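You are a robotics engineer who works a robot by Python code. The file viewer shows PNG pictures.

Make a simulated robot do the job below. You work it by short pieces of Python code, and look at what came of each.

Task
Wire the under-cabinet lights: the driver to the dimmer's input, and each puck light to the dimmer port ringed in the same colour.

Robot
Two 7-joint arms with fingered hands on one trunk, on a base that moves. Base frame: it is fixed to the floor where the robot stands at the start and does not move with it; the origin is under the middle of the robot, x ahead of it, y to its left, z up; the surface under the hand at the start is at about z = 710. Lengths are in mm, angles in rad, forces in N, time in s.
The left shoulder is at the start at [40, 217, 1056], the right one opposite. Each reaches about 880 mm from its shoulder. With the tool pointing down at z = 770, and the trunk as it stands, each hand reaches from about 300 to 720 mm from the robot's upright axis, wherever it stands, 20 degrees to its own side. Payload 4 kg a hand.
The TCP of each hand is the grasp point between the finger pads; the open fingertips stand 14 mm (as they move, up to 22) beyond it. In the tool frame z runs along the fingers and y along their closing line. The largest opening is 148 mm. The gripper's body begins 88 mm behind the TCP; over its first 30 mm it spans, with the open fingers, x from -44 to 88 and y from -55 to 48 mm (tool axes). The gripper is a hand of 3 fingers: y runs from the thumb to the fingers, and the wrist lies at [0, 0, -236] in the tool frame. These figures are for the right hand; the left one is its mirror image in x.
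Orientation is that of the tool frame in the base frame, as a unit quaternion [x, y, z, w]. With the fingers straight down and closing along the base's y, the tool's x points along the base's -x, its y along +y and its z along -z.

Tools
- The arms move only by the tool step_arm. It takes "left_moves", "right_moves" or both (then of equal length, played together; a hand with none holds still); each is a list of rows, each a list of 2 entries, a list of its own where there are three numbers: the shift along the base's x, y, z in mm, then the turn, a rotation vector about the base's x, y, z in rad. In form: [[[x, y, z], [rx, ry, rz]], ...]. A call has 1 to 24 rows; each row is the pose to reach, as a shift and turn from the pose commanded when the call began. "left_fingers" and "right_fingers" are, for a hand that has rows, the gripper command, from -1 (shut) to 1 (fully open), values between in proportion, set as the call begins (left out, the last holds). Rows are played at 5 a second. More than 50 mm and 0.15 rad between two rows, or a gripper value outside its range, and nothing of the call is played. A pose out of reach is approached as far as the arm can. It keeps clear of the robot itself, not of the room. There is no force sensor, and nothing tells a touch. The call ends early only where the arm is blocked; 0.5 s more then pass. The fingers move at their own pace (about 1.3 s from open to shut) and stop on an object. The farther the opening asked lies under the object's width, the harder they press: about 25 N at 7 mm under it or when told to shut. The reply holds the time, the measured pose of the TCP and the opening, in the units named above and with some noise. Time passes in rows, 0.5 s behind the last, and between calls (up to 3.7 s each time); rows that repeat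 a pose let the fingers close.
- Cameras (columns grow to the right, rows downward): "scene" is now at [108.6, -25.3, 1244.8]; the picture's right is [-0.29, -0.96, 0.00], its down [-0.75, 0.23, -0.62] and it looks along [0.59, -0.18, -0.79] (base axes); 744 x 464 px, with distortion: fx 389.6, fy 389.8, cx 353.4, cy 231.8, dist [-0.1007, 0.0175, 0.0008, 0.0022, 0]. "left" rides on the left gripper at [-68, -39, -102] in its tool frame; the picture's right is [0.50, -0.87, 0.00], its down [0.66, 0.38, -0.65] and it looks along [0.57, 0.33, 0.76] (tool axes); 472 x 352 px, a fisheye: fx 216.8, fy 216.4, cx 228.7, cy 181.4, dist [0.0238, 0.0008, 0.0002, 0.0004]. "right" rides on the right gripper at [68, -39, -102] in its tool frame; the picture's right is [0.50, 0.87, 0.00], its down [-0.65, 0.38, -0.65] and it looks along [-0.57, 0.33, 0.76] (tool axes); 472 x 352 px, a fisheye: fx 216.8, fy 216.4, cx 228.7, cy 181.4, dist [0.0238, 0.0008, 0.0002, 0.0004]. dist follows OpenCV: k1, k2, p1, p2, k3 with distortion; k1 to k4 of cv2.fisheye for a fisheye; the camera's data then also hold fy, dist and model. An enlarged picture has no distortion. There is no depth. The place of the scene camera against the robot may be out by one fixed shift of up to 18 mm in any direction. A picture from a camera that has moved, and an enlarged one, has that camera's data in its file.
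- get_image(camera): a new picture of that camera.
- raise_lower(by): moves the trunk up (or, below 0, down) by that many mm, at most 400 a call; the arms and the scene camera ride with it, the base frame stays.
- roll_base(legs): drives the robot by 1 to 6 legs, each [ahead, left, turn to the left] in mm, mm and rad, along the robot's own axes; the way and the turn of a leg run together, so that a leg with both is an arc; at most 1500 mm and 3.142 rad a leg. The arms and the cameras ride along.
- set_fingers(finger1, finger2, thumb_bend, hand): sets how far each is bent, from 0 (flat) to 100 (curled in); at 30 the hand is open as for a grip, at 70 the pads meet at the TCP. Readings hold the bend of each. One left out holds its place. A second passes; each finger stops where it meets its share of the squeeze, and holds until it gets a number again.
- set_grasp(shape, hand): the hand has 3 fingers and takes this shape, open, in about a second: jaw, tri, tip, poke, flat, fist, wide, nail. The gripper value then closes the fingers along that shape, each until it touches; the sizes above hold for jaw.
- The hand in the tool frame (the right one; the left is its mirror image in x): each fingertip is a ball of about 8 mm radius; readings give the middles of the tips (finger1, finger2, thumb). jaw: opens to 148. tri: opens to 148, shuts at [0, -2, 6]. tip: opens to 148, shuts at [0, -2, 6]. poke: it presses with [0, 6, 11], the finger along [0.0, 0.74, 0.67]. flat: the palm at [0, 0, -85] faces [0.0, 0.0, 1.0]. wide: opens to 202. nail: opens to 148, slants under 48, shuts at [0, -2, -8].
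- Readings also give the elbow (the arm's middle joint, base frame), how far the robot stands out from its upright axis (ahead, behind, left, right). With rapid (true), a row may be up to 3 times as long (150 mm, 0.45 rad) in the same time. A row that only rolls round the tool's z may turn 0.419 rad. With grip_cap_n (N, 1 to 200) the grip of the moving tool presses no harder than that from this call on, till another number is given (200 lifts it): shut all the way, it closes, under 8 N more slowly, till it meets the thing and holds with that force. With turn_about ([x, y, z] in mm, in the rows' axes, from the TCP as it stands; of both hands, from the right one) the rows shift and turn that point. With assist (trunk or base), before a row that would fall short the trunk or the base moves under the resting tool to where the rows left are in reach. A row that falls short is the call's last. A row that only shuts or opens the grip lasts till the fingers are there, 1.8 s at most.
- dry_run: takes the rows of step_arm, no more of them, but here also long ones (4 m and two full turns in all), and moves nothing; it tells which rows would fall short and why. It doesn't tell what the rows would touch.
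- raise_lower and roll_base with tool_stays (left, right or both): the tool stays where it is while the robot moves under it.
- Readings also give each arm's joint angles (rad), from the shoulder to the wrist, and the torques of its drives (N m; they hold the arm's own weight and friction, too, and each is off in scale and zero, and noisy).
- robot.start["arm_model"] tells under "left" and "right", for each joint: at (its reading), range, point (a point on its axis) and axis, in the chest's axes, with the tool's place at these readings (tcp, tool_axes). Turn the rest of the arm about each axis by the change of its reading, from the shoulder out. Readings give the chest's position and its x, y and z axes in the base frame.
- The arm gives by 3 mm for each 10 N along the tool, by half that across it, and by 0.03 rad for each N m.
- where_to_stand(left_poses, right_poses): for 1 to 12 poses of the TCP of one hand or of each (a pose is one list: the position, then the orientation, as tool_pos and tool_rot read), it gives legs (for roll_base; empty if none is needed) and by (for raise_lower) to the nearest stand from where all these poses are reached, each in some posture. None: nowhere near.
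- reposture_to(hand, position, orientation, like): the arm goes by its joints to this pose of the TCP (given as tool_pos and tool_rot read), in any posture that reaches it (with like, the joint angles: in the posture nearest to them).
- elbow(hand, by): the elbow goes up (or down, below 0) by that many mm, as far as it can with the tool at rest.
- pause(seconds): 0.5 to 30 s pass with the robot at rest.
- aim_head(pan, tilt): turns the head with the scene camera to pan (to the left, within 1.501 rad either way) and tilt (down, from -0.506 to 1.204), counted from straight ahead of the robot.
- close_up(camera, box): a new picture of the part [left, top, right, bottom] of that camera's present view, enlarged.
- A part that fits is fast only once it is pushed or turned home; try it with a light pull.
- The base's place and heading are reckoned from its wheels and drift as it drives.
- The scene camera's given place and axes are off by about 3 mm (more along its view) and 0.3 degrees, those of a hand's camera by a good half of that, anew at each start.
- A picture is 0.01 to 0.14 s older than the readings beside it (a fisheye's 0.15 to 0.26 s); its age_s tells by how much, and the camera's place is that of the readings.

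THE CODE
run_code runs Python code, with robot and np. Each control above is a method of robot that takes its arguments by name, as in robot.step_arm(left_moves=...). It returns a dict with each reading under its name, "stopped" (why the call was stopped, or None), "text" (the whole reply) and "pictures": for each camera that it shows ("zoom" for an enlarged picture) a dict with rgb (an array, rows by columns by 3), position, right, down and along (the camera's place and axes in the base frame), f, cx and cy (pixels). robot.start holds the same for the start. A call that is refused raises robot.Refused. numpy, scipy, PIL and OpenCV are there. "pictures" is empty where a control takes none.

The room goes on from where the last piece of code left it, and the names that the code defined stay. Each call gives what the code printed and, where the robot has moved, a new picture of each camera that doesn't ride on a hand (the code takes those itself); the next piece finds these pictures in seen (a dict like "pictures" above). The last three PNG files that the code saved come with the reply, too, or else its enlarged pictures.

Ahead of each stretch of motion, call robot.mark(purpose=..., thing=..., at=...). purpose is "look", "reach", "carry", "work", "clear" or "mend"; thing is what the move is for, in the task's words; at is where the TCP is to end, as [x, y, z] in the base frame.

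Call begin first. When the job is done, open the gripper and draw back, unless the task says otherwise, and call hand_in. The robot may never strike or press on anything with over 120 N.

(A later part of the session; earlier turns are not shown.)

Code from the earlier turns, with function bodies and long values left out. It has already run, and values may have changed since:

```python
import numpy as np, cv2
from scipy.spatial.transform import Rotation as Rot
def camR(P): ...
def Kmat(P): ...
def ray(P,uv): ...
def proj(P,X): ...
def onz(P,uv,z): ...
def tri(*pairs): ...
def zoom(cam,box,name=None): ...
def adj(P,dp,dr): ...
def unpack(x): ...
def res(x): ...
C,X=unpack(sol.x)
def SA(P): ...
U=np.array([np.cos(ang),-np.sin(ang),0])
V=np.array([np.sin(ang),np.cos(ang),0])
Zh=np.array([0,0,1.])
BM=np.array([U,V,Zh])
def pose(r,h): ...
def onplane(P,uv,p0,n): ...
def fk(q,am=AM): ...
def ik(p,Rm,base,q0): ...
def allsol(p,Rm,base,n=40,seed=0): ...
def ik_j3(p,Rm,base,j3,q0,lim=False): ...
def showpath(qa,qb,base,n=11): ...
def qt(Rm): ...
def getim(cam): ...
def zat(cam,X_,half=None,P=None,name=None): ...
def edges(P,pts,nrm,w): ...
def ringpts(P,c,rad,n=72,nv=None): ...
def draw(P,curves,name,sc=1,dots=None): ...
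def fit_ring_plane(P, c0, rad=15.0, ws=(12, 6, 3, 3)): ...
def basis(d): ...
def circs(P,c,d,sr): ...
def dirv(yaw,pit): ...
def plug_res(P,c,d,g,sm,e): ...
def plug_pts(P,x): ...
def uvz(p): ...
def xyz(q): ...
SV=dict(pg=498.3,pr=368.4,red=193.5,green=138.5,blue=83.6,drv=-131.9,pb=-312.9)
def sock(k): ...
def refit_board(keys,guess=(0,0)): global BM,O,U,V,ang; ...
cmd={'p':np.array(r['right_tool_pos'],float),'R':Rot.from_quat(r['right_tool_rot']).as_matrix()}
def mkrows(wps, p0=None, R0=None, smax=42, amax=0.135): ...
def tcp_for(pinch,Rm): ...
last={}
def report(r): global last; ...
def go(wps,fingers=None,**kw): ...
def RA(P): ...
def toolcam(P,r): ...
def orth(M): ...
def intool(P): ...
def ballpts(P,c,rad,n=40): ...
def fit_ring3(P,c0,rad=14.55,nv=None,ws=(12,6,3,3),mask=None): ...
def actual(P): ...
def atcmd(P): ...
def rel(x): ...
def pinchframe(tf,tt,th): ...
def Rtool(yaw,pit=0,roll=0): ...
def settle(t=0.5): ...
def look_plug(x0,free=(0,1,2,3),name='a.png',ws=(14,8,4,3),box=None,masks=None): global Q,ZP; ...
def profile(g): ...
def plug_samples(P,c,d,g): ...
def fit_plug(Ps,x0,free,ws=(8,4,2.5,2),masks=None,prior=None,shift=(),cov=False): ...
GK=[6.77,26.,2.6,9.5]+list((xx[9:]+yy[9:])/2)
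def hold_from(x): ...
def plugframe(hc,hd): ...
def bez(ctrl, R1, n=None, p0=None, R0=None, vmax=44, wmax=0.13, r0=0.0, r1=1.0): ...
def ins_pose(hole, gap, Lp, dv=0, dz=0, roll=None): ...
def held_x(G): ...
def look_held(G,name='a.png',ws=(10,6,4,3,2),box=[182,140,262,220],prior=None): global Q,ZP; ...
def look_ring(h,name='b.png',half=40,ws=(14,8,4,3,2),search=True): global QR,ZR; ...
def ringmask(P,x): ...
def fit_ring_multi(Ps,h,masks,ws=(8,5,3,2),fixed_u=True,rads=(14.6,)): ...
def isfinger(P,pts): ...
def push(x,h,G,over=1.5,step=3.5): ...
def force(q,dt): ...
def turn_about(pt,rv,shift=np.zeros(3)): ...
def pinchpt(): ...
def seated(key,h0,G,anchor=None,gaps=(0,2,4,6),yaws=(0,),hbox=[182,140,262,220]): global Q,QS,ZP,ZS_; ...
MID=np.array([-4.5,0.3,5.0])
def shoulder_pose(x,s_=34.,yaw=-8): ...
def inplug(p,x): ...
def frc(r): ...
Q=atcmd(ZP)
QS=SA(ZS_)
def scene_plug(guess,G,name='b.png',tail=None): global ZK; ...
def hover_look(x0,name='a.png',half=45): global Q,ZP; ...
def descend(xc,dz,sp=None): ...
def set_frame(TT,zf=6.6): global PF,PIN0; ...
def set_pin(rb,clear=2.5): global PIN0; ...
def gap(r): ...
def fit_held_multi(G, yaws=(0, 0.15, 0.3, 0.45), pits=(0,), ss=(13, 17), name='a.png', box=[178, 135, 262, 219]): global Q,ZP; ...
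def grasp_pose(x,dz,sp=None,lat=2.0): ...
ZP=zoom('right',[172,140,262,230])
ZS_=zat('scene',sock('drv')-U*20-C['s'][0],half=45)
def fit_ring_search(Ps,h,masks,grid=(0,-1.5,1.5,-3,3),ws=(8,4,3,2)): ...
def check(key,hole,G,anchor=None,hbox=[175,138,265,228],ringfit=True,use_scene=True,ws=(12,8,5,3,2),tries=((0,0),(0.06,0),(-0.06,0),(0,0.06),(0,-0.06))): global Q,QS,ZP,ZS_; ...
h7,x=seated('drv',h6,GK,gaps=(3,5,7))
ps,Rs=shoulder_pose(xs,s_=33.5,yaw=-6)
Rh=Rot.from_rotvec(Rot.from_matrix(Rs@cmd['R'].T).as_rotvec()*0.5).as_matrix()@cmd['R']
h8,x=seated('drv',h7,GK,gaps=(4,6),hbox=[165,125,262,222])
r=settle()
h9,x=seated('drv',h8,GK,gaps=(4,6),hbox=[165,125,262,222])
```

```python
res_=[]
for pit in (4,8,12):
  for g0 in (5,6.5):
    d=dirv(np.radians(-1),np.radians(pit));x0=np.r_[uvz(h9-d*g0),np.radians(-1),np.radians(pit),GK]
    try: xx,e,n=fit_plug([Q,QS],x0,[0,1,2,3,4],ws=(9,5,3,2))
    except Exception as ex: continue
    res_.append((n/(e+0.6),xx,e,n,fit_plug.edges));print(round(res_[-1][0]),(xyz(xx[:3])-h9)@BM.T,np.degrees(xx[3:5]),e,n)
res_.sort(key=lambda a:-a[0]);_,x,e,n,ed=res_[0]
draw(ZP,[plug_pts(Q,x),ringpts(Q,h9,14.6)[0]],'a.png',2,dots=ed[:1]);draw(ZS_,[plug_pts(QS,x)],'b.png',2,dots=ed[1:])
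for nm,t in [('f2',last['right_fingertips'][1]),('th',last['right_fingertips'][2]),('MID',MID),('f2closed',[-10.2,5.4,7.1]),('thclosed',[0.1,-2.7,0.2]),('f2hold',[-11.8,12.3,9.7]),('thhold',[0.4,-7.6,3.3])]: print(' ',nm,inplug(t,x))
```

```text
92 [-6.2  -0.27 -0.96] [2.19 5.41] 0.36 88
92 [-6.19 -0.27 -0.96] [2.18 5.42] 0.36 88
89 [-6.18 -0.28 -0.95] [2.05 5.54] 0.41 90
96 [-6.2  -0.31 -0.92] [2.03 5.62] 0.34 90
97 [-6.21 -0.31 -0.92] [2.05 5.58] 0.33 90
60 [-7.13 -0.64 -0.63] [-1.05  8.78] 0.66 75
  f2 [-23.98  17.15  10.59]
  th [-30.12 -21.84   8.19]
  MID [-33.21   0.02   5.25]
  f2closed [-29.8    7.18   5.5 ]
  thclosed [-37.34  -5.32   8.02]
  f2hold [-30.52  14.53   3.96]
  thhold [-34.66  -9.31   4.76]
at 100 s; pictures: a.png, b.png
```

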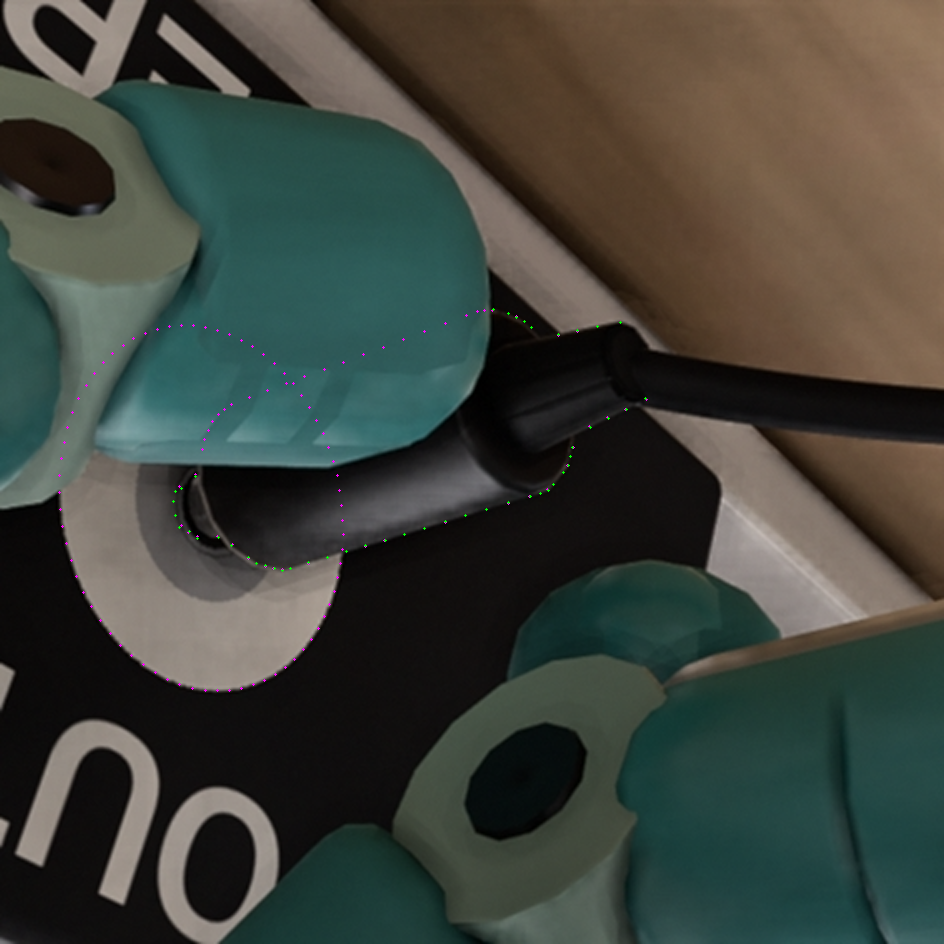

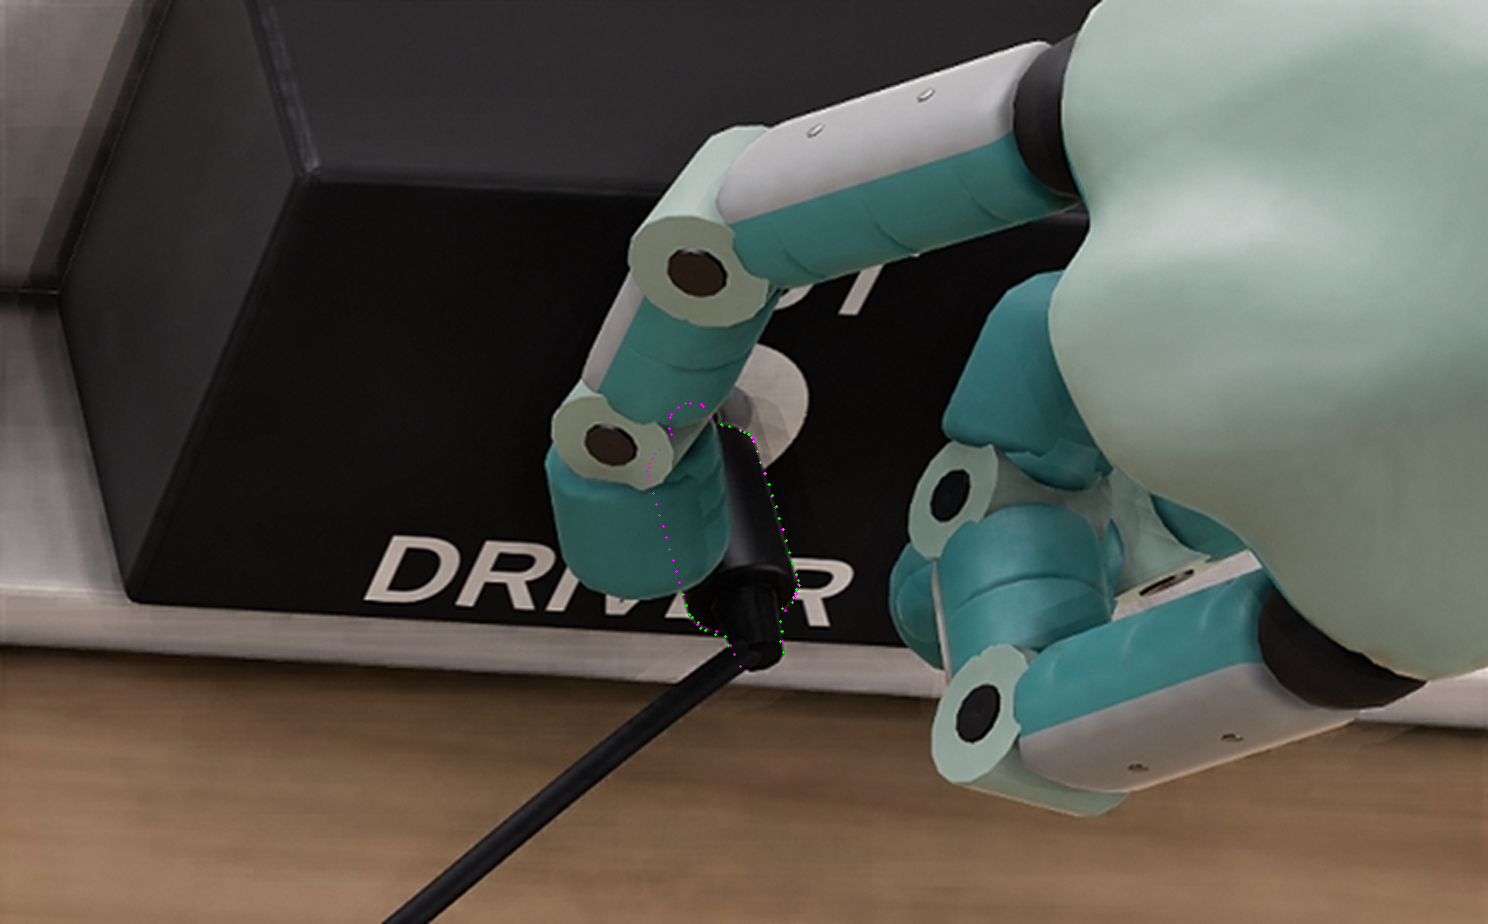

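```python
r=go([(cmd['p']+V*1.3-U*1.0-Zh*5.7,cmd['R'],3)]);r=settle()
ZP=zoom('right',[165,125,262,222]);Q=atcmd(ZP)
h10,*e=fit_ring_multi([Q],h9,[ringmask(Q,x)],ws=(16,10,5,3,2));print('ring',(h10-h9)@BM.T,e)
x10=x.copy();x10[:3]=uvz(xyz(x[:3])+h10-h9)
draw(ZP,[plug_pts(Q,x10),ringpts(Q,h10,14.6)[0]],'a.png',2)
for nm,t in [('f2',last['right_fingertips'][1]),('th',last['right_fingertips'][2]),('MID',MID),('f2closed',[-10.2,5.4,7.1]),('thclosed',[0.1,-2.7,0.2]),('f2hold',[-11.8,12.3,9.7]),('thhold',[0.4,-7.6,3.3])]: print(' ',nm,inplug(t,x10))
```

```text
t 100.4 stopped None | tcp uvz [ 655.46 -137.56  762.4 ] meas-cmd [ 0.25 -0.26 -0.66] rot err mrad [ 5.93  3.56 -0.1 ]
  bend [100.0, 61.0, 60.0] w 34.0 tips [[-17.7, -9.6, -46.7], [-20.7, 12.3, 5.9], [0.0, -20.7, -0.9]]
  q [1.384, 1.41, -1.616, 1.662, -1.983, 1.058, 1.491] tq [14.57, 1.66, 6.69, -0.4, -0.08, -0.4, 0.15] elbow [ 325.01 -321.12 1042.6 ] chest z 1059.7
t 100.9 stopped None | tcp uvz [ 655.38 -137.37  762.2 ] meas-cmd [ 0.17 -0.07 -0.86] rot err mrad [ 5.93  3.56 -0.1 ]
  bend [100.0, 61.0, 60.0] w 34.0 tips [[-17.7, -9.6, -46.7], [-20.7, 12.3, 5.9], [0.0, -20.7, -0.9]]
  q [1.384, 1.41, -1.616, 1.662, -1.983, 1.058, 1.491] tq [14.99, 2.01, 6.4, -0.27, 0.01, -0.28, 0.14] elbow [ 325.01 -321.12 1042.6 ] chest z 1059.7
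ring [ 0.    0.69 -0.08] [0.07, 59]
  f2 [-25.5   17.79   5.09]
  th [-31.64 -21.2    2.7 ]
  MID [-34.73   0.66  -0.24]
  f2closed [-31.32   7.82   0.  ]
  thclosed [-38.86  -4.67   2.52]
  f2hold [-32.04  15.17  -1.54]
  thhold [-36.18  -8.66  -0.73]
at 101 s; pictures: scene, a.png
```

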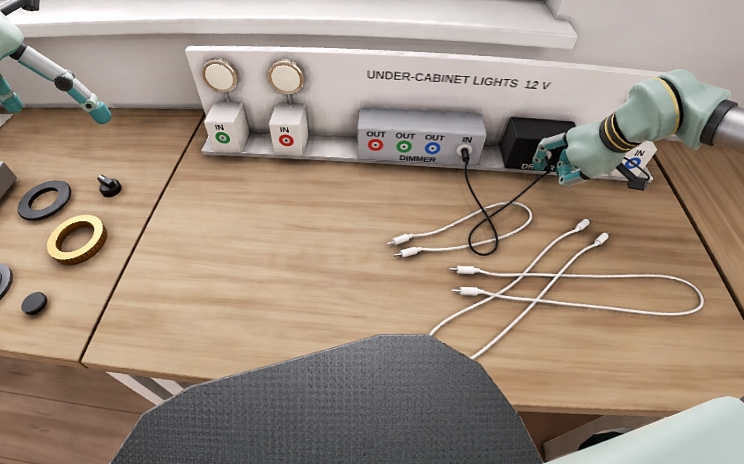

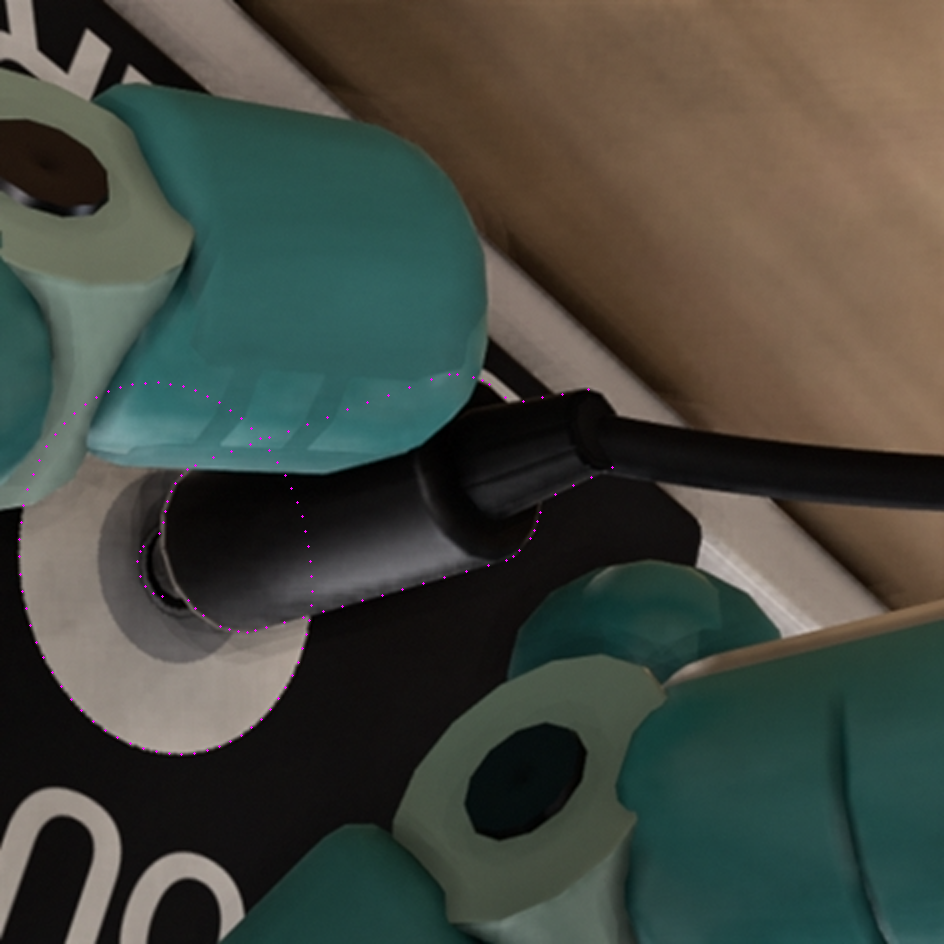

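```python
p1,R1=turn_about(cmd['p']+cmd['R']@MID,Zh*np.radians(6),U*2.3+V*0.5)
r=go([(p1,R1,3)])
r=robot.set_fingers(finger2=70,thumb_bend=70,hand='right');report(r)
r=settle();print(frc(r),gap(r))
def refit(key,h0,x0,anchor=None,hbox=[165,125,262,222],ws=(12,8,5,3,2),pits=(0,.06,-.06),yaws=(0,),dg=(0,)):
    # plug in (or at) a socket, started from a known pose
    global ZP,Q,ZS_,QS
    ZP=zoom('right',hbox);Q=atcmd(ZP)
    h,*e=fit_ring_multi([Q],h0,[ringmask(Q,x0)],ws=(16,10,5,3,2));print('ring by hand cam',(h-h0)@BM.T,e);eh=fit_ring_multi.e
    x0=x0.copy();x0[:3]=uvz(xyz(x0[:3])+h-h0)
    anchor=anchor or key;ha=h+V*(SV[anchor]-SV[key]);mid=(sock(key)+sock(anchor))/2-U*12
    ZS_=zat('scene',mid-C['s'][0],half=50);QS=SA(ZS_);Qa=dict(QS);Qa['position']=QS['position']+ha-sock(anchor)
    c,*e=fit_ring_multi([Qa],ha,[ringmask(Qa,x0)],ws=(6,4,3,2));print('ring by scene',(c-ha)@BM.T,e)
    QS=dict(Qa);QS['position']=Qa['position']+ha-c;res_=[]
    for g in dg:
      for dp in pits:
        for dy in yaws:
            xx=x0.copy();xx[3]+=dy;xx[4]+=dp;xx[0]+=g
            try: xx,e,n=fit_plug([Q,QS],xx,[0,1,2,3,4],ws=ws,prior=lambda y:3*((xyz(y[:3])+dirv(*y[3:5])*max(0,(h-xyz(y[:3]))@U)-h)@BM.T)[1:])
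            except Exception: continue
            res_.append((n/(e+0.6),xx,e,n,fit_plug.edges))
    res_.sort(key=lambda a:-a[0]);_,x,e,n,ed=res_[0]
    for a in res_[:3]: print('  cand',round(a[0]),'FRONT-HOLE',(xyz(a[1][:3])-h)@BM.T,'yaw,pitch',np.degrees(a[1][3:5]),a[2:4])
    for nm,t in [('f2',last['right_fingertips'][1]),('th',last['right_fingertips'][2]),('MID',MID)]: print(' ',nm,inplug(t,x))
    draw(ZP,[plug_pts(Q,x),ringpts(Q,h,14.6)[0]],'a.png',2,dots=ed[:1]+eh)
    draw(ZS_,[plug_pts(QS,x),ringpts(QS,h,14.6)[0],ringpts(QS,ha,14.6)[0]],'b.png',2,dots=ed[1:])
    return h,x
h11,x=refit('drv',h10,x10)
```

```text
t 101.7 stopped None | tcp uvz [ 656.68 -136.31  762.2 ] meas-cmd [-1.18  1.03 -0.86] rot err mrad [ 5.69  4.06 -4.19]
  bend [100.0, 61.0, 60.0] w 34.0 tips [[-17.7, -9.6, -46.7], [-20.7, 12.3, 5.9], [0.0, -20.7, -0.9]]
  q [1.377, 1.403, -1.609, 1.614, -1.894, 1.045, 1.318] tq [14.69, 2.16, 6.5, -0.44, 0.11, -0.39, 0.07] elbow [ 327.   -318.82 1038.9 ] chest z 1059.7
t 102.6 stopped None | tcp uvz [ 656.98 -136.52  762.2 ] meas-cmd [-0.88  0.83 -0.86] rot err mrad [ 7.3  -0.   -2.17]
  bend [100.0, 65.0, 71.0] w 35.2 tips [[-17.7, -9.6, -46.7], [-12.0, 8.7, 8.8], [-0.1, -3.0, 0.2]]
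  q [1.379, 1.405, -1.609, 1.614, -1.894, 1.047, 1.316] tq [14.78, 2.31, 6.63, 0.4, 0.09, -0.1, 0.18] elbow [ 325.21 -319.75 1045.2 ] chest z 1059.7
t 103.1 stopped None | tcp uvz [ 656.81 -136.37  762.2 ] meas-cmd [-1.05  0.98 -0.86] rot err mrad [ 7.3  -0.   -2.17]
  bend [100.0, 65.0, 71.0] w 34.9 tips [[-17.7, -9.6, -46.7], [-11.0, 8.8, 9.1], [-0.1, -3.0, 0.2]]
  q [1.379, 1.405, -1.609, 1.614, -1.894, 1.047, 1.316] tq [14.14, 2.52, 6.56, 0.14, 0.18, -0.04, 0.09] elbow [ 325.21 -319.75 1045.2 ] chest z 1059.7
[-1.37  0.47 -0.07] 18.364639936573763
ring by hand cam [ 0.   -0.11 -0.26] [0.08, 23]
ring by scene [0.   0.63 0.01] [0.05, 35]
  cand 34 FRONT-HOLE [13.93 -1.06  0.16] yaw,pitch [48.13 47.65] (0.4, 34)
  cand 31 FRONT-HOLE [ 1.27  0.07 -0.05] yaw,pitch [14.23 30.63] (0.25, 26)
  cand 28 FRONT-HOLE [-5.02  0.27 -0.44] yaw,pitch [-2.66  4.93] (0.11, 20)
  f2 [-20.6   45.7   14.74]
  th [-29.16  37.92  29.01]
  MID [-26.45  39.52  22.42]
at 103 s; pictures: scene, a.png, b.png
```

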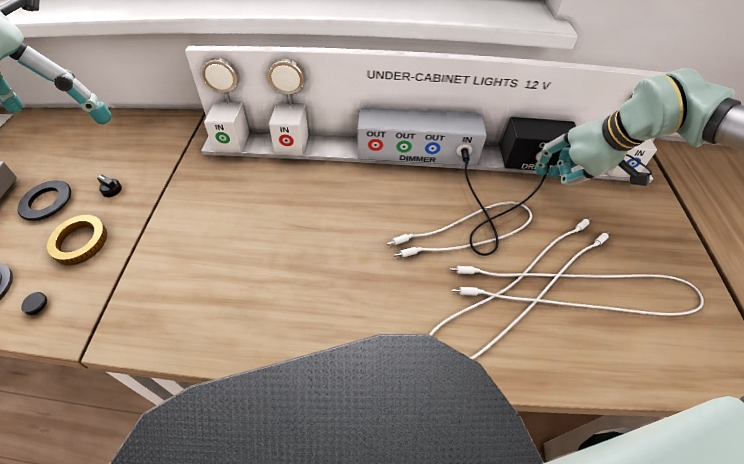

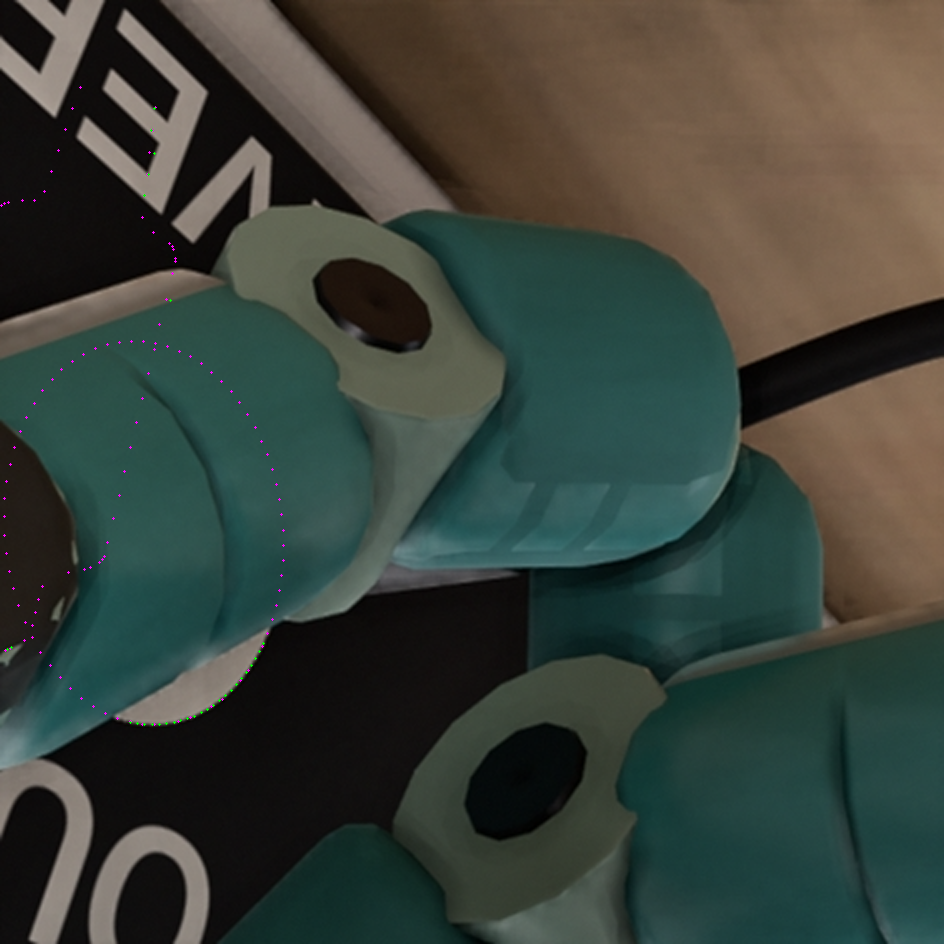

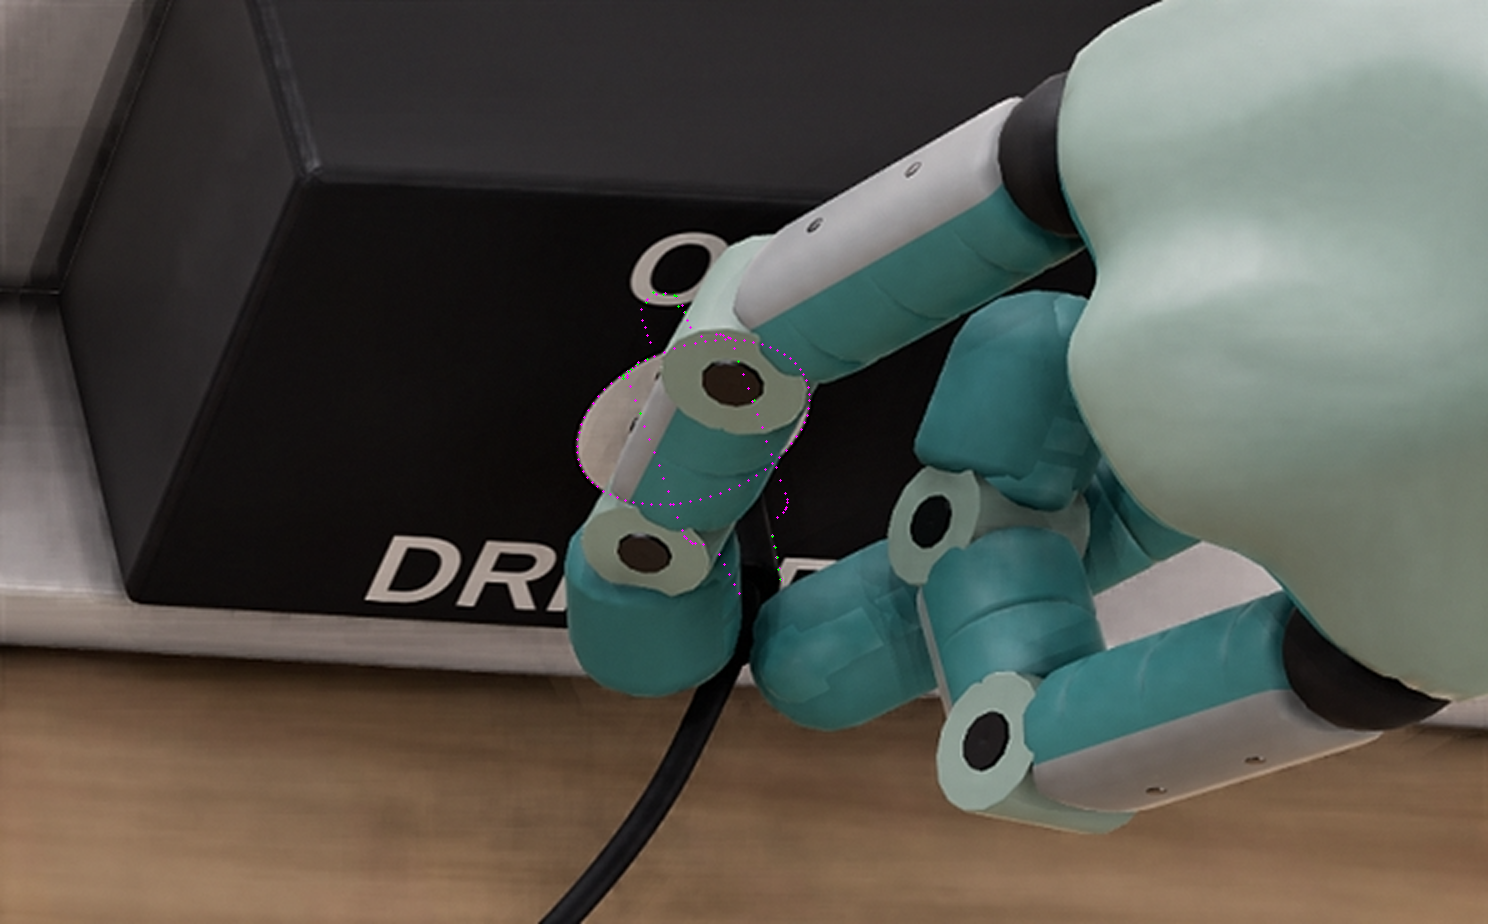

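```python
x11=np.r_[uvz(h11+np.array([-5.5,0.27,-0.44])@BM),np.radians([-2.66,4.93]),GK]
for nm,t in [('f2',last['right_fingertips'][1]),('th',last['right_fingertips'][2])]: print(' ',nm,inplug(t,x11))
p0=cmd['p'].copy()
robot.mark(purpose='work',thing='black driver cable, push the plug home in the driver output',at=[float(v) for v in p0+U*19+Zh*7-V*1.5])
r=go([(p0+U*2.5+Zh*2.5-V*0.8,cmd['R'],4),(p0+U*11+Zh*5.2-V*1.5,cmd['R'],2.5)]);r=settle();print(frc(r),gap(r))
x12=np.r_[uvz(h11-U*4),0,0,GK]
h12,x=refit('drv',h11,x12,ws=(8,5,3,2))
```

```text
f2 [-31.88   9.28  -1.96]
  th [-35.87  -8.27   1.68]
t 104.5 stopped None | tcp uvz [ 662.77 -137.54  766.  ] meas-cmd [-6.09  1.31 -2.26] rot err mrad [ 7.38  9.32 -3.22]
  bend [100.0, 66.0, 71.0] w 34.9 tips [[-17.7, -9.6, -46.7], [-8.9, 12.5, 7.1], [0.1, -2.4, -0.4]]
  q [1.386, 1.386, -1.602, 1.573, -1.876, 1.073, 1.276] tq [20.57, 1.28, 8.99, -1.89, -0.39, -2.04, 0.15] elbow [ 330.93 -314.12 1040.1 ] chest z 1059.6
t 105.0 stopped None | tcp uvz [ 663.07 -137.2   766.3 ] meas-cmd [-5.79  1.64 -1.96] rot err mrad [ 4.75 10.16 -3.61]
  bend [100.0, 66.0, 71.0] w 35.0 tips [[-17.7, -9.6, -46.7], [-8.9, 12.5, 7.1], [0.1, -2.4, -0.4]]
  q [1.388, 1.384, -1.602, 1.571, -1.874, 1.075, 1.276] tq [19.73, 1.24, 8.92, -1.7, -0.47, -2.19, 0.17] elbow [ 332.94 -317.52 1041.3 ] chest z 1059.6
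[9.14 2.38 1.22] 18.95415521726041
ring by hand cam [ 0.   -4.33  4.44] [0.12, 24]
ring by scene [-0.    0.65  0.09] [0.07, 50]
  cand 28 FRONT-HOLE [ 2.93  0.26 -0.07] yaw,pitch [3.75 5.31] (0.11, 20)
  cand 22 FRONT-HOLE [-30.42   6.41   9.1 ] yaw,pitch [-13.12 -17.28] (0.18, 17)
  cand 18 FRONT-HOLE [-3.31 -0.78 -1.7 ] yaw,pitch [23.78 29.69] (0.2, 14)
  f2 [-31.98  17.31  -0.4 ]
  th [-34.4   -1.24   2.65]
  MID [-30.35   4.27  -0.64]
at 105 s; pictures: scene, a.png, b.png
```

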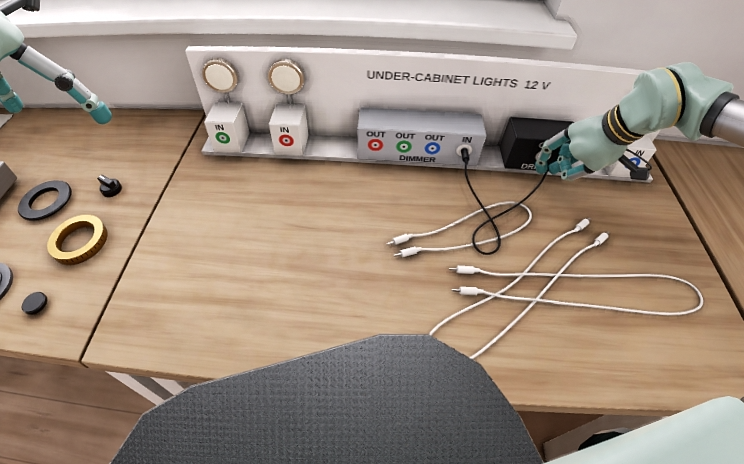

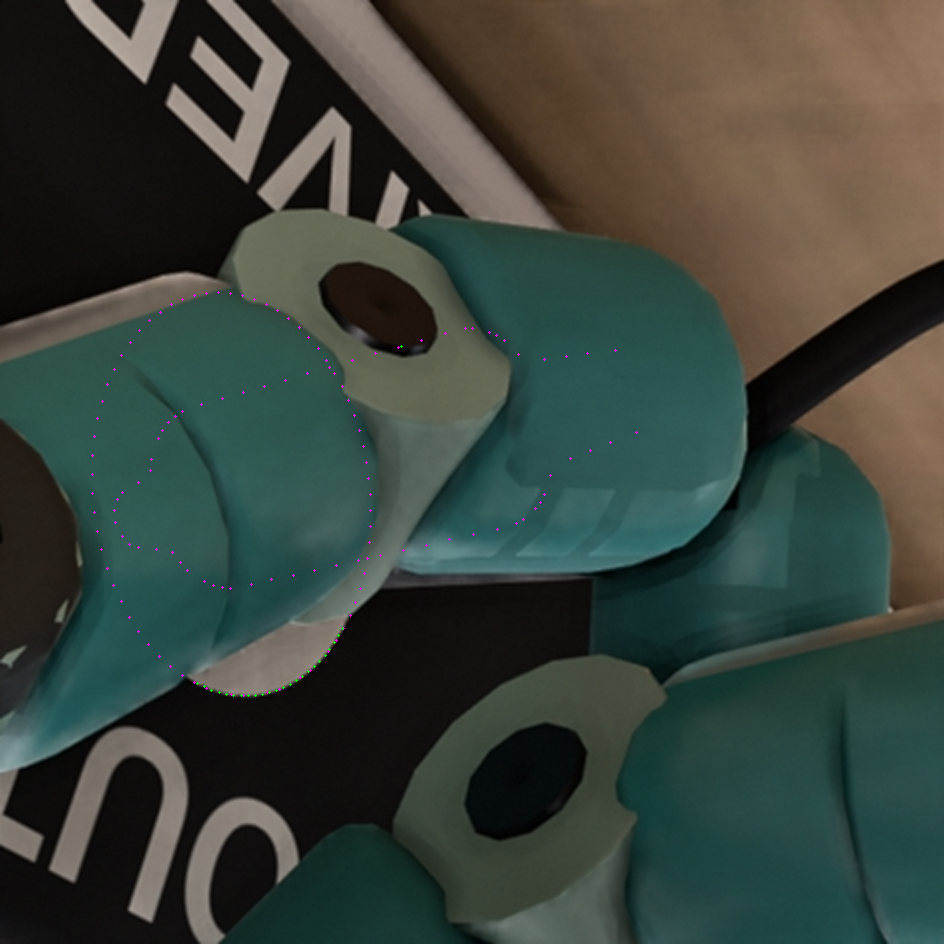

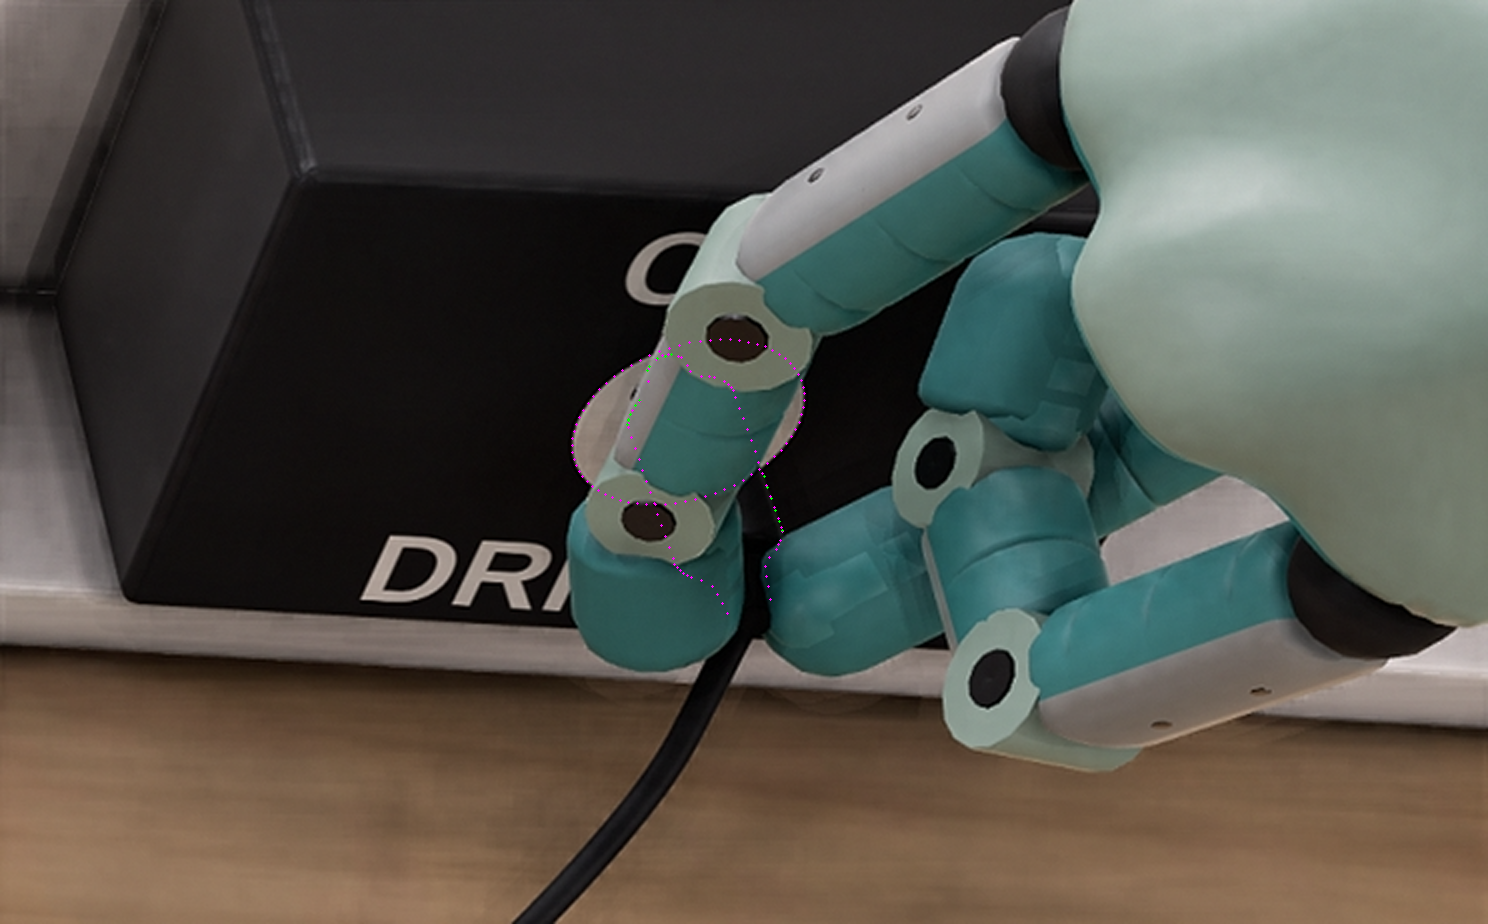

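```python
p0=cmd['p'].copy()
r=go([(p0+U*8.5+Zh*2.2-V*0.7,cmd['R'],2.2)]);r=settle();print(frc(r),gap(r))
ZP=zoom('right',[165,125,262,222],'a.png');ZS_=zat('scene',sock('drv')-U*12-C['s'][0],half=50,name='b.png')
```

```text
t 106.4 stopped None | tcp uvz [ 668.86 -139.84  766.2 ] meas-cmd [-8.5  -0.29 -4.26] rot err mrad [ 4.1  14.7  -1.31]
  bend [100.0, 67.0, 69.0] w 31.0 tips [[-17.7, -9.6, -46.7], [-5.7, 12.8, 7.5], [0.5, -0.4, -4.1]]
  q [1.389, 1.368, -1.6, 1.538, -1.862, 1.087, 1.248] tq [23.55, 0.94, 11.01, -2.93, -0.7, -3.87, 0.15] elbow [ 337.6  -311.13 1043.1 ] chest z 1059.8
t 106.9 stopped None | tcp uvz [ 669.2  -140.13  766.2 ] meas-cmd [-8.16 -0.59 -4.26] rot err mrad [ 5.21 12.59 -1.18]
  bend [100.0, 67.0, 69.0] w 30.9 tips [[-17.7, -9.6, -46.7], [-5.7, 12.8, 7.5], [0.5, -0.4, -4.1]]
  q [1.389, 1.368, -1.599, 1.538, -1.862, 1.086, 1.246] tq [23.98, 1.18, 11.2, -2.66, -0.77, -3.69, 0.29] elbow [ 337.6  -311.13 1043.1 ] chest z 1059.8
[15.16  3.31  4.79] 18.63437683422765
at 107 s; pictures: scene, a.png, b.png
```

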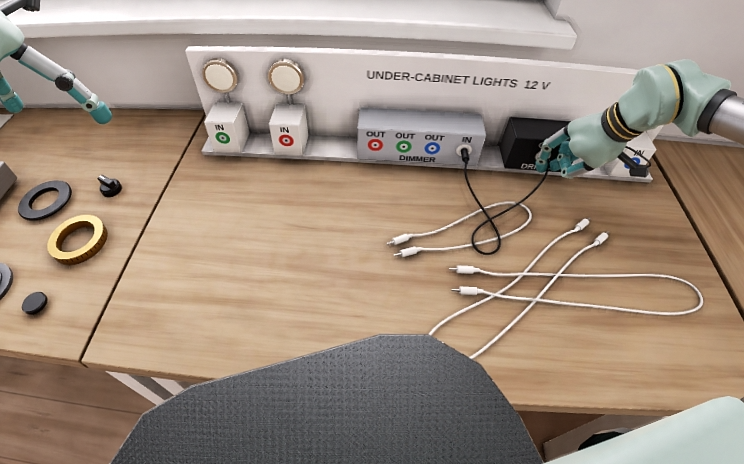

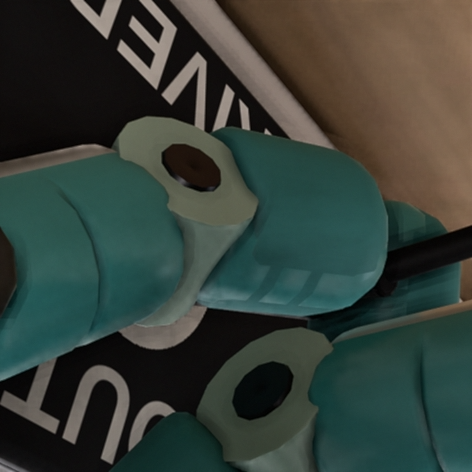

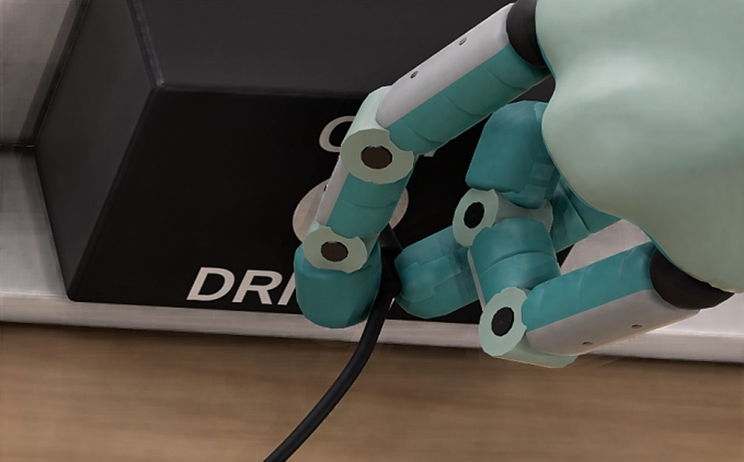

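```python
QS=SA(ZS_);c,*e=fit_ring_multi([QS],sock('drv'),[ringmask(QS,np.r_[uvz(sock('drv')),0,0,GK])],ws=(6,4,3,2));print((c-sock('drv'))@BM.T,e)
Z2=zat('scene',sock('drv')-U*25-C['s'][0],half=22);Q2=SA(Z2)
Z2=dict(Z2);Z2['rgb']=(255*(Z2['rgb']/255.)**0.55).astype(np.uint8)
draw(Z2,[plug_pts(Q2,np.r_[uvz(c),0,0,GK])],'b.png',2)
```

```text
[-0.    0.59  0.19] [0.08, 52]
at 107 s; pictures: b.png
```

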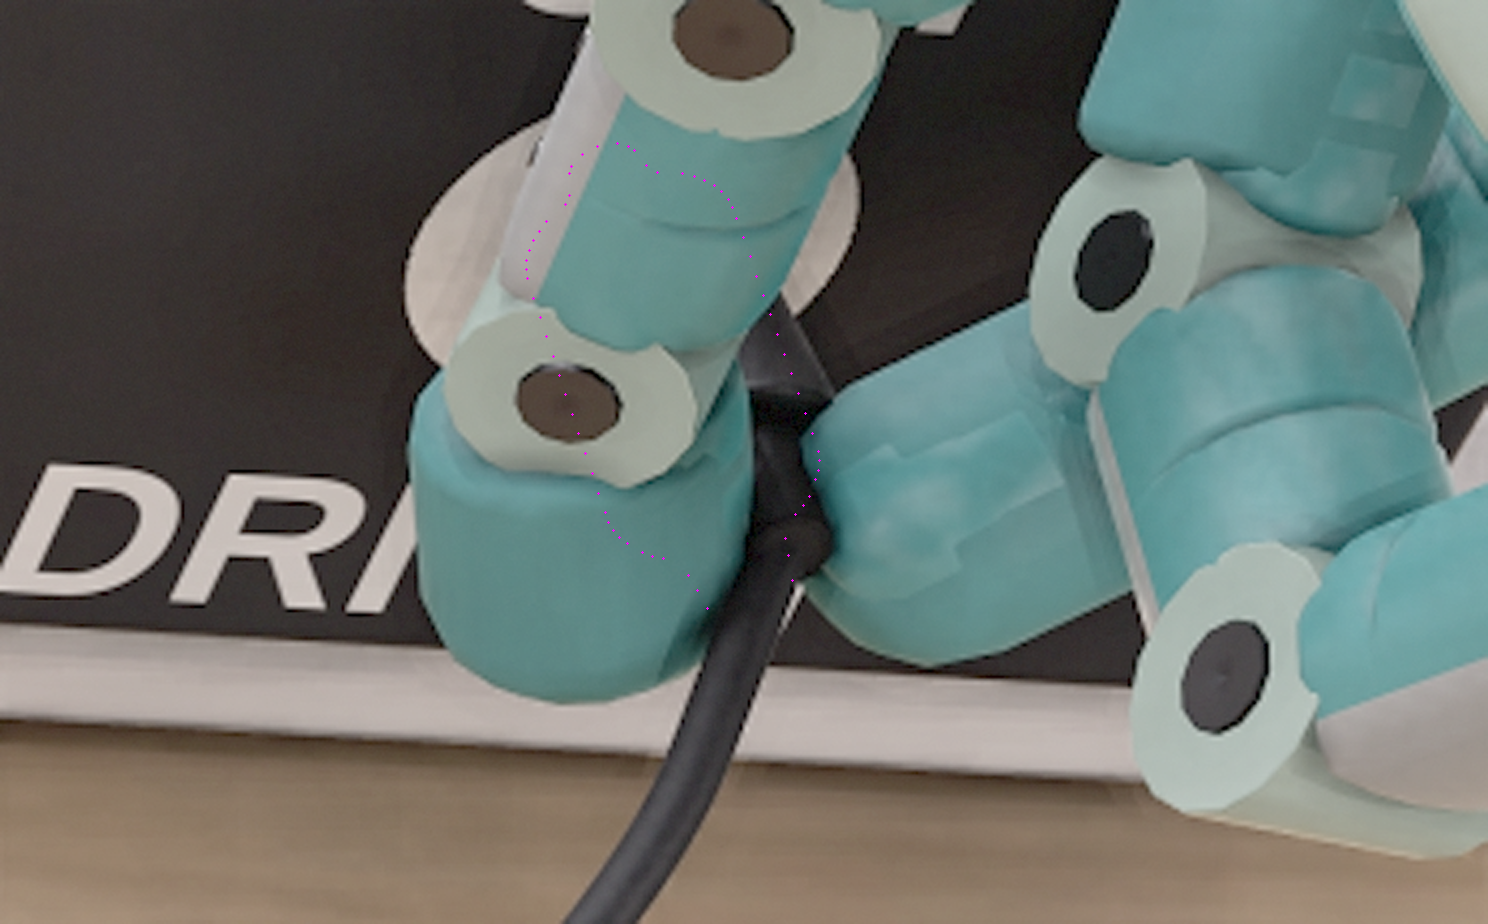

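```python
p0=cmd['p'].copy()
r=go([(p0+U*0.8-Zh*3.2+V*2.2,cmd['R'],2.2)]);r=settle();print(frc(r),gap(r))
def overlay(key,G,half=22,g=0,name='b.png'):
    ZS_=zat('scene',sock(key)-U*12-C['s'][0],half=50);QS=SA(ZS_)
    c,*e=fit_ring_multi([QS],sock(key),[ringmask(QS,np.r_[uvz(sock(key)),0,0,G])],ws=(6,4,3,2));print('ring',(c-sock(key))@BM.T,e)
    Z2=zat('scene',sock(key)-U*22-C['s'][0],half=half);Q2=SA(Z2)
    Z2=dict(Z2)
    if G is GK: Z2['rgb']=(255*(Z2['rgb']/255.)**0.55).astype(np.uint8)
    draw(Z2,[plug_pts(Q2,np.r_[uvz(c-U*g),0,0,G])],name,2)
overlay('drv',GK)
```

```text
t 107.6 stopped None | tcp uvz [ 669.55 -138.59  764.6 ] meas-cmd [-8.61 -1.25 -2.66] rot err mrad [ 6.49 11.06 -3.17]
  bend [100.0, 67.0, 74.0] w 30.2 tips [[-17.7, -9.6, -46.7], [-5.0, 12.2, 7.7], [0.1, -0.3, -5.1]]
  q [1.386, 1.365, -1.599, 1.534, -1.862, 1.082, 1.251] tq [22.74, -0.49, 10.57, -1.83, -0.54, -4.1, 0.25] elbow [ 338.06 -311.48 1041.6 ] chest z 1058.4
t 108.1 stopped None | tcp uvz [ 669.61 -138.46  764.4 ] meas-cmd [-8.56 -1.12 -2.86] rot err mrad [ 6.49 11.06 -3.17]
  bend [100.0, 67.0, 74.0] w 30.1 tips [[-17.7, -9.6, -46.7], [-5.0, 12.2, 7.7], [0.1, -0.3, -5.1]]
  q [1.386, 1.365, -1.599, 1.532, -1.864, 1.08, 1.251] tq [22.62, -1.35, 11.08, -1.44, -0.51, -4.07, 0.27] elbow [ 338.73 -310.46 1038.5 ] chest z 1058.4
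[18.13  6.99  0.96] 18.603763060198332
ring [0.   0.66 0.11] [0.07, 51]
at 108 s; pictures: scene, b.png
```

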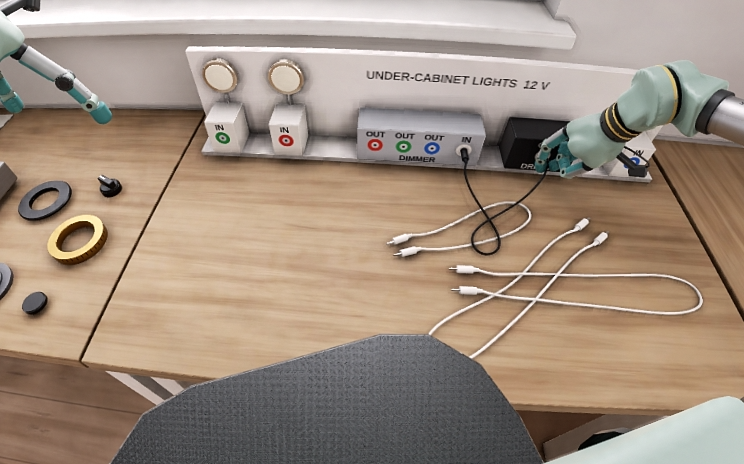

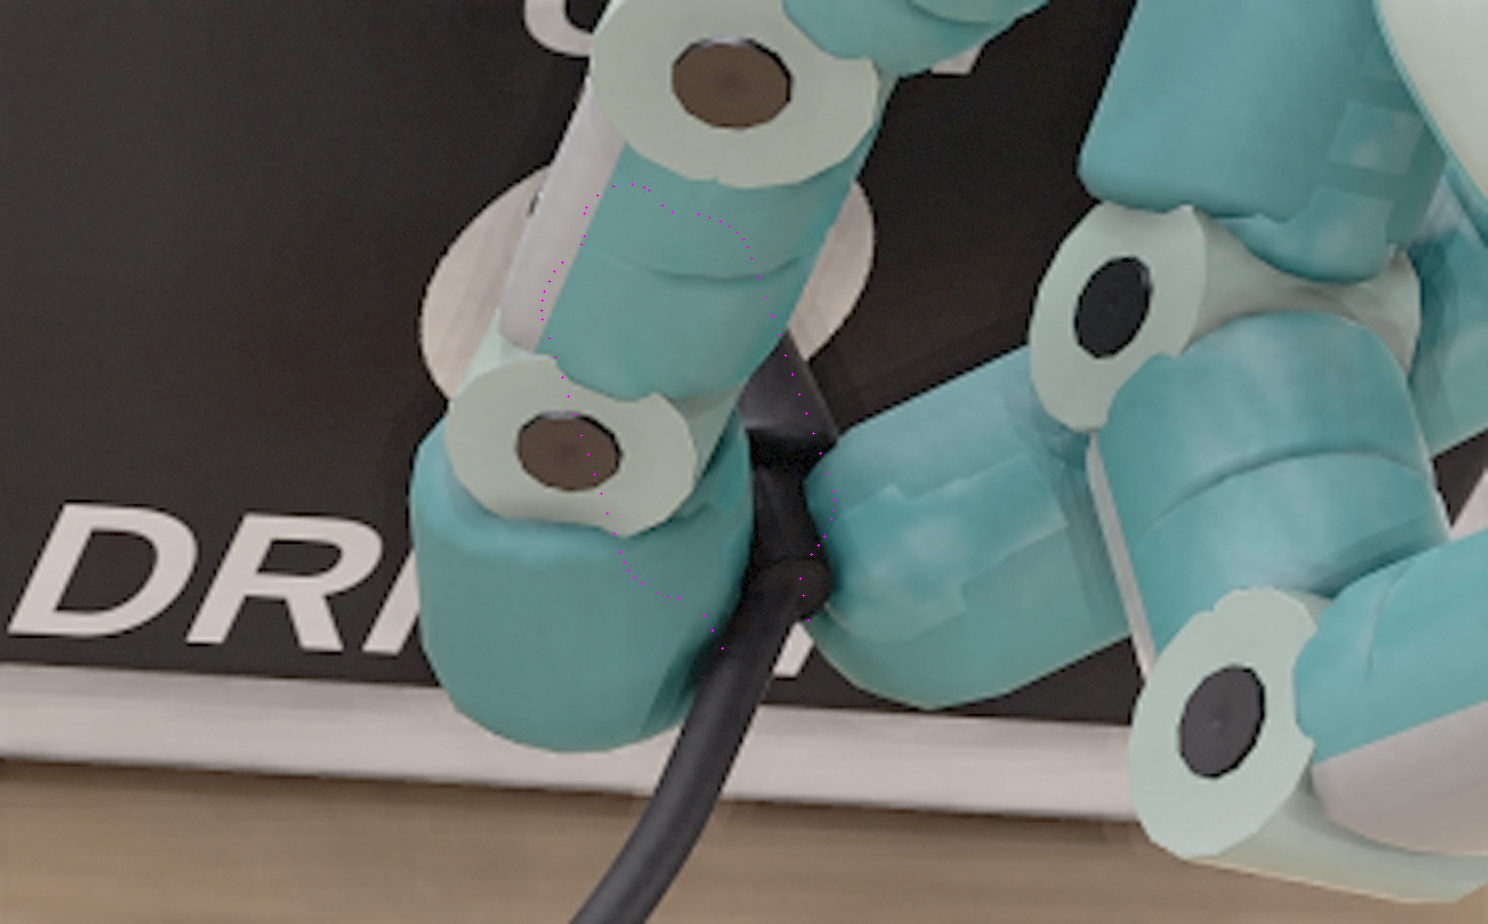

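```python
p0=cmd['p'].copy()
robot.mark(purpose='clear',thing='black driver cable, plug in the driver output',at=[float(v) for v in p0-U*14-Zh*3])
r=go([(p0-U*14-Zh*3,cmd['R'],5)]);print(frc(r),gap(r))
r=robot.set_fingers(finger2=60,thumb_bend=57,hand='right');report(r);r=settle();print(frc(r))
h13,x=refit('drv',h11,np.r_[uvz(h11-U*1),0,0,GK],dg=(0,-3))
```

```text
t 109.4 stopped None | tcp uvz [ 664.07 -134.86  763.3 ] meas-cmd [-0.09  2.48 -0.96] rot err mrad [ 6.41  1.73 -2.12]
  bend [100.0, 67.0, 76.0] w 36.3 tips [[-17.7, -9.6, -46.7], [-9.5, 8.4, 7.1], [0.0, -1.6, 2.4]]
  q [1.374, 1.388, -1.597, 1.587, -1.888, 1.058, 1.297] tq [16.81, 2.06, 6.92, 0.54, 0.17, -0.02, 0.19] elbow [ 332.1  -316.78 1041.5 ] chest z 1059.0
[-2.08  0.38  1.86] 14.571890748972832
t 111.0 stopped None | tcp uvz [ 663.46 -135.75  763.7 ] meas-cmd [-0.7   1.59 -0.56] rot err mrad [ 5.06  1.05 -4.49]
  bend [100.0, 60.0, 58.0] w 36.0 tips [[-17.7, -9.6, -46.7], [-23.0, 13.7, 5.5], [-0.2, -25.3, 0.0]]
  q [1.375, 1.389, -1.595, 1.588, -1.888, 1.059, 1.297] tq [15.34, 2.54, 6.93, -0.58, 0.05, -0.25, 0.12] elbow [ 332.1  -316.78 1041.5 ] chest z 1059.0
t 111.5 stopped None | tcp uvz [ 663.46 -135.75  763.7 ] meas-cmd [-0.7   1.59 -0.56] rot err mrad [ 5.06  1.05 -4.49]
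  bend [100.0, 60.0, 58.0] w 35.4 tips [[-17.7, -9.6, -46.7], [-23.0, 13.7, 5.5], [0.4, -25.3, 0.0]]
  q [1.375, 1.389, -1.595, 1.588, -1.888, 1.059, 1.297] tq [15.55, 2.53, 6.44, -0.17, -0.07, -0.27, 0.2] elbow [ 332.1  -316.78 1041.5 ] chest z 1059.0
[ 0.25  0.05 -0.45]
ring by hand cam [ 0.   -1.   -0.39] [0.09, 53]
ring by scene [-0.    0.6  -0.02] [0.05, 41]
  cand 108 FRONT-HOLE [-4.77  0.48  0.5 ] yaw,pitch [-1.24 -4.14] (0.37, 105)
  cand 108 FRONT-HOLE [-4.76  0.49  0.5 ] yaw,pitch [-1.24 -4.14] (0.38, 106)
  cand 107 FRONT-HOLE [-4.76  0.47  0.49] yaw,pitch [-1.29 -4.19] (0.39, 106)
  f2 [-21.05  20.17   2.86]
  th [-18.4  -25.27  -2.32]
  MID [-27.08  -0.35  -5.16]
at 111 s; pictures: scene, a.png, b.png
```

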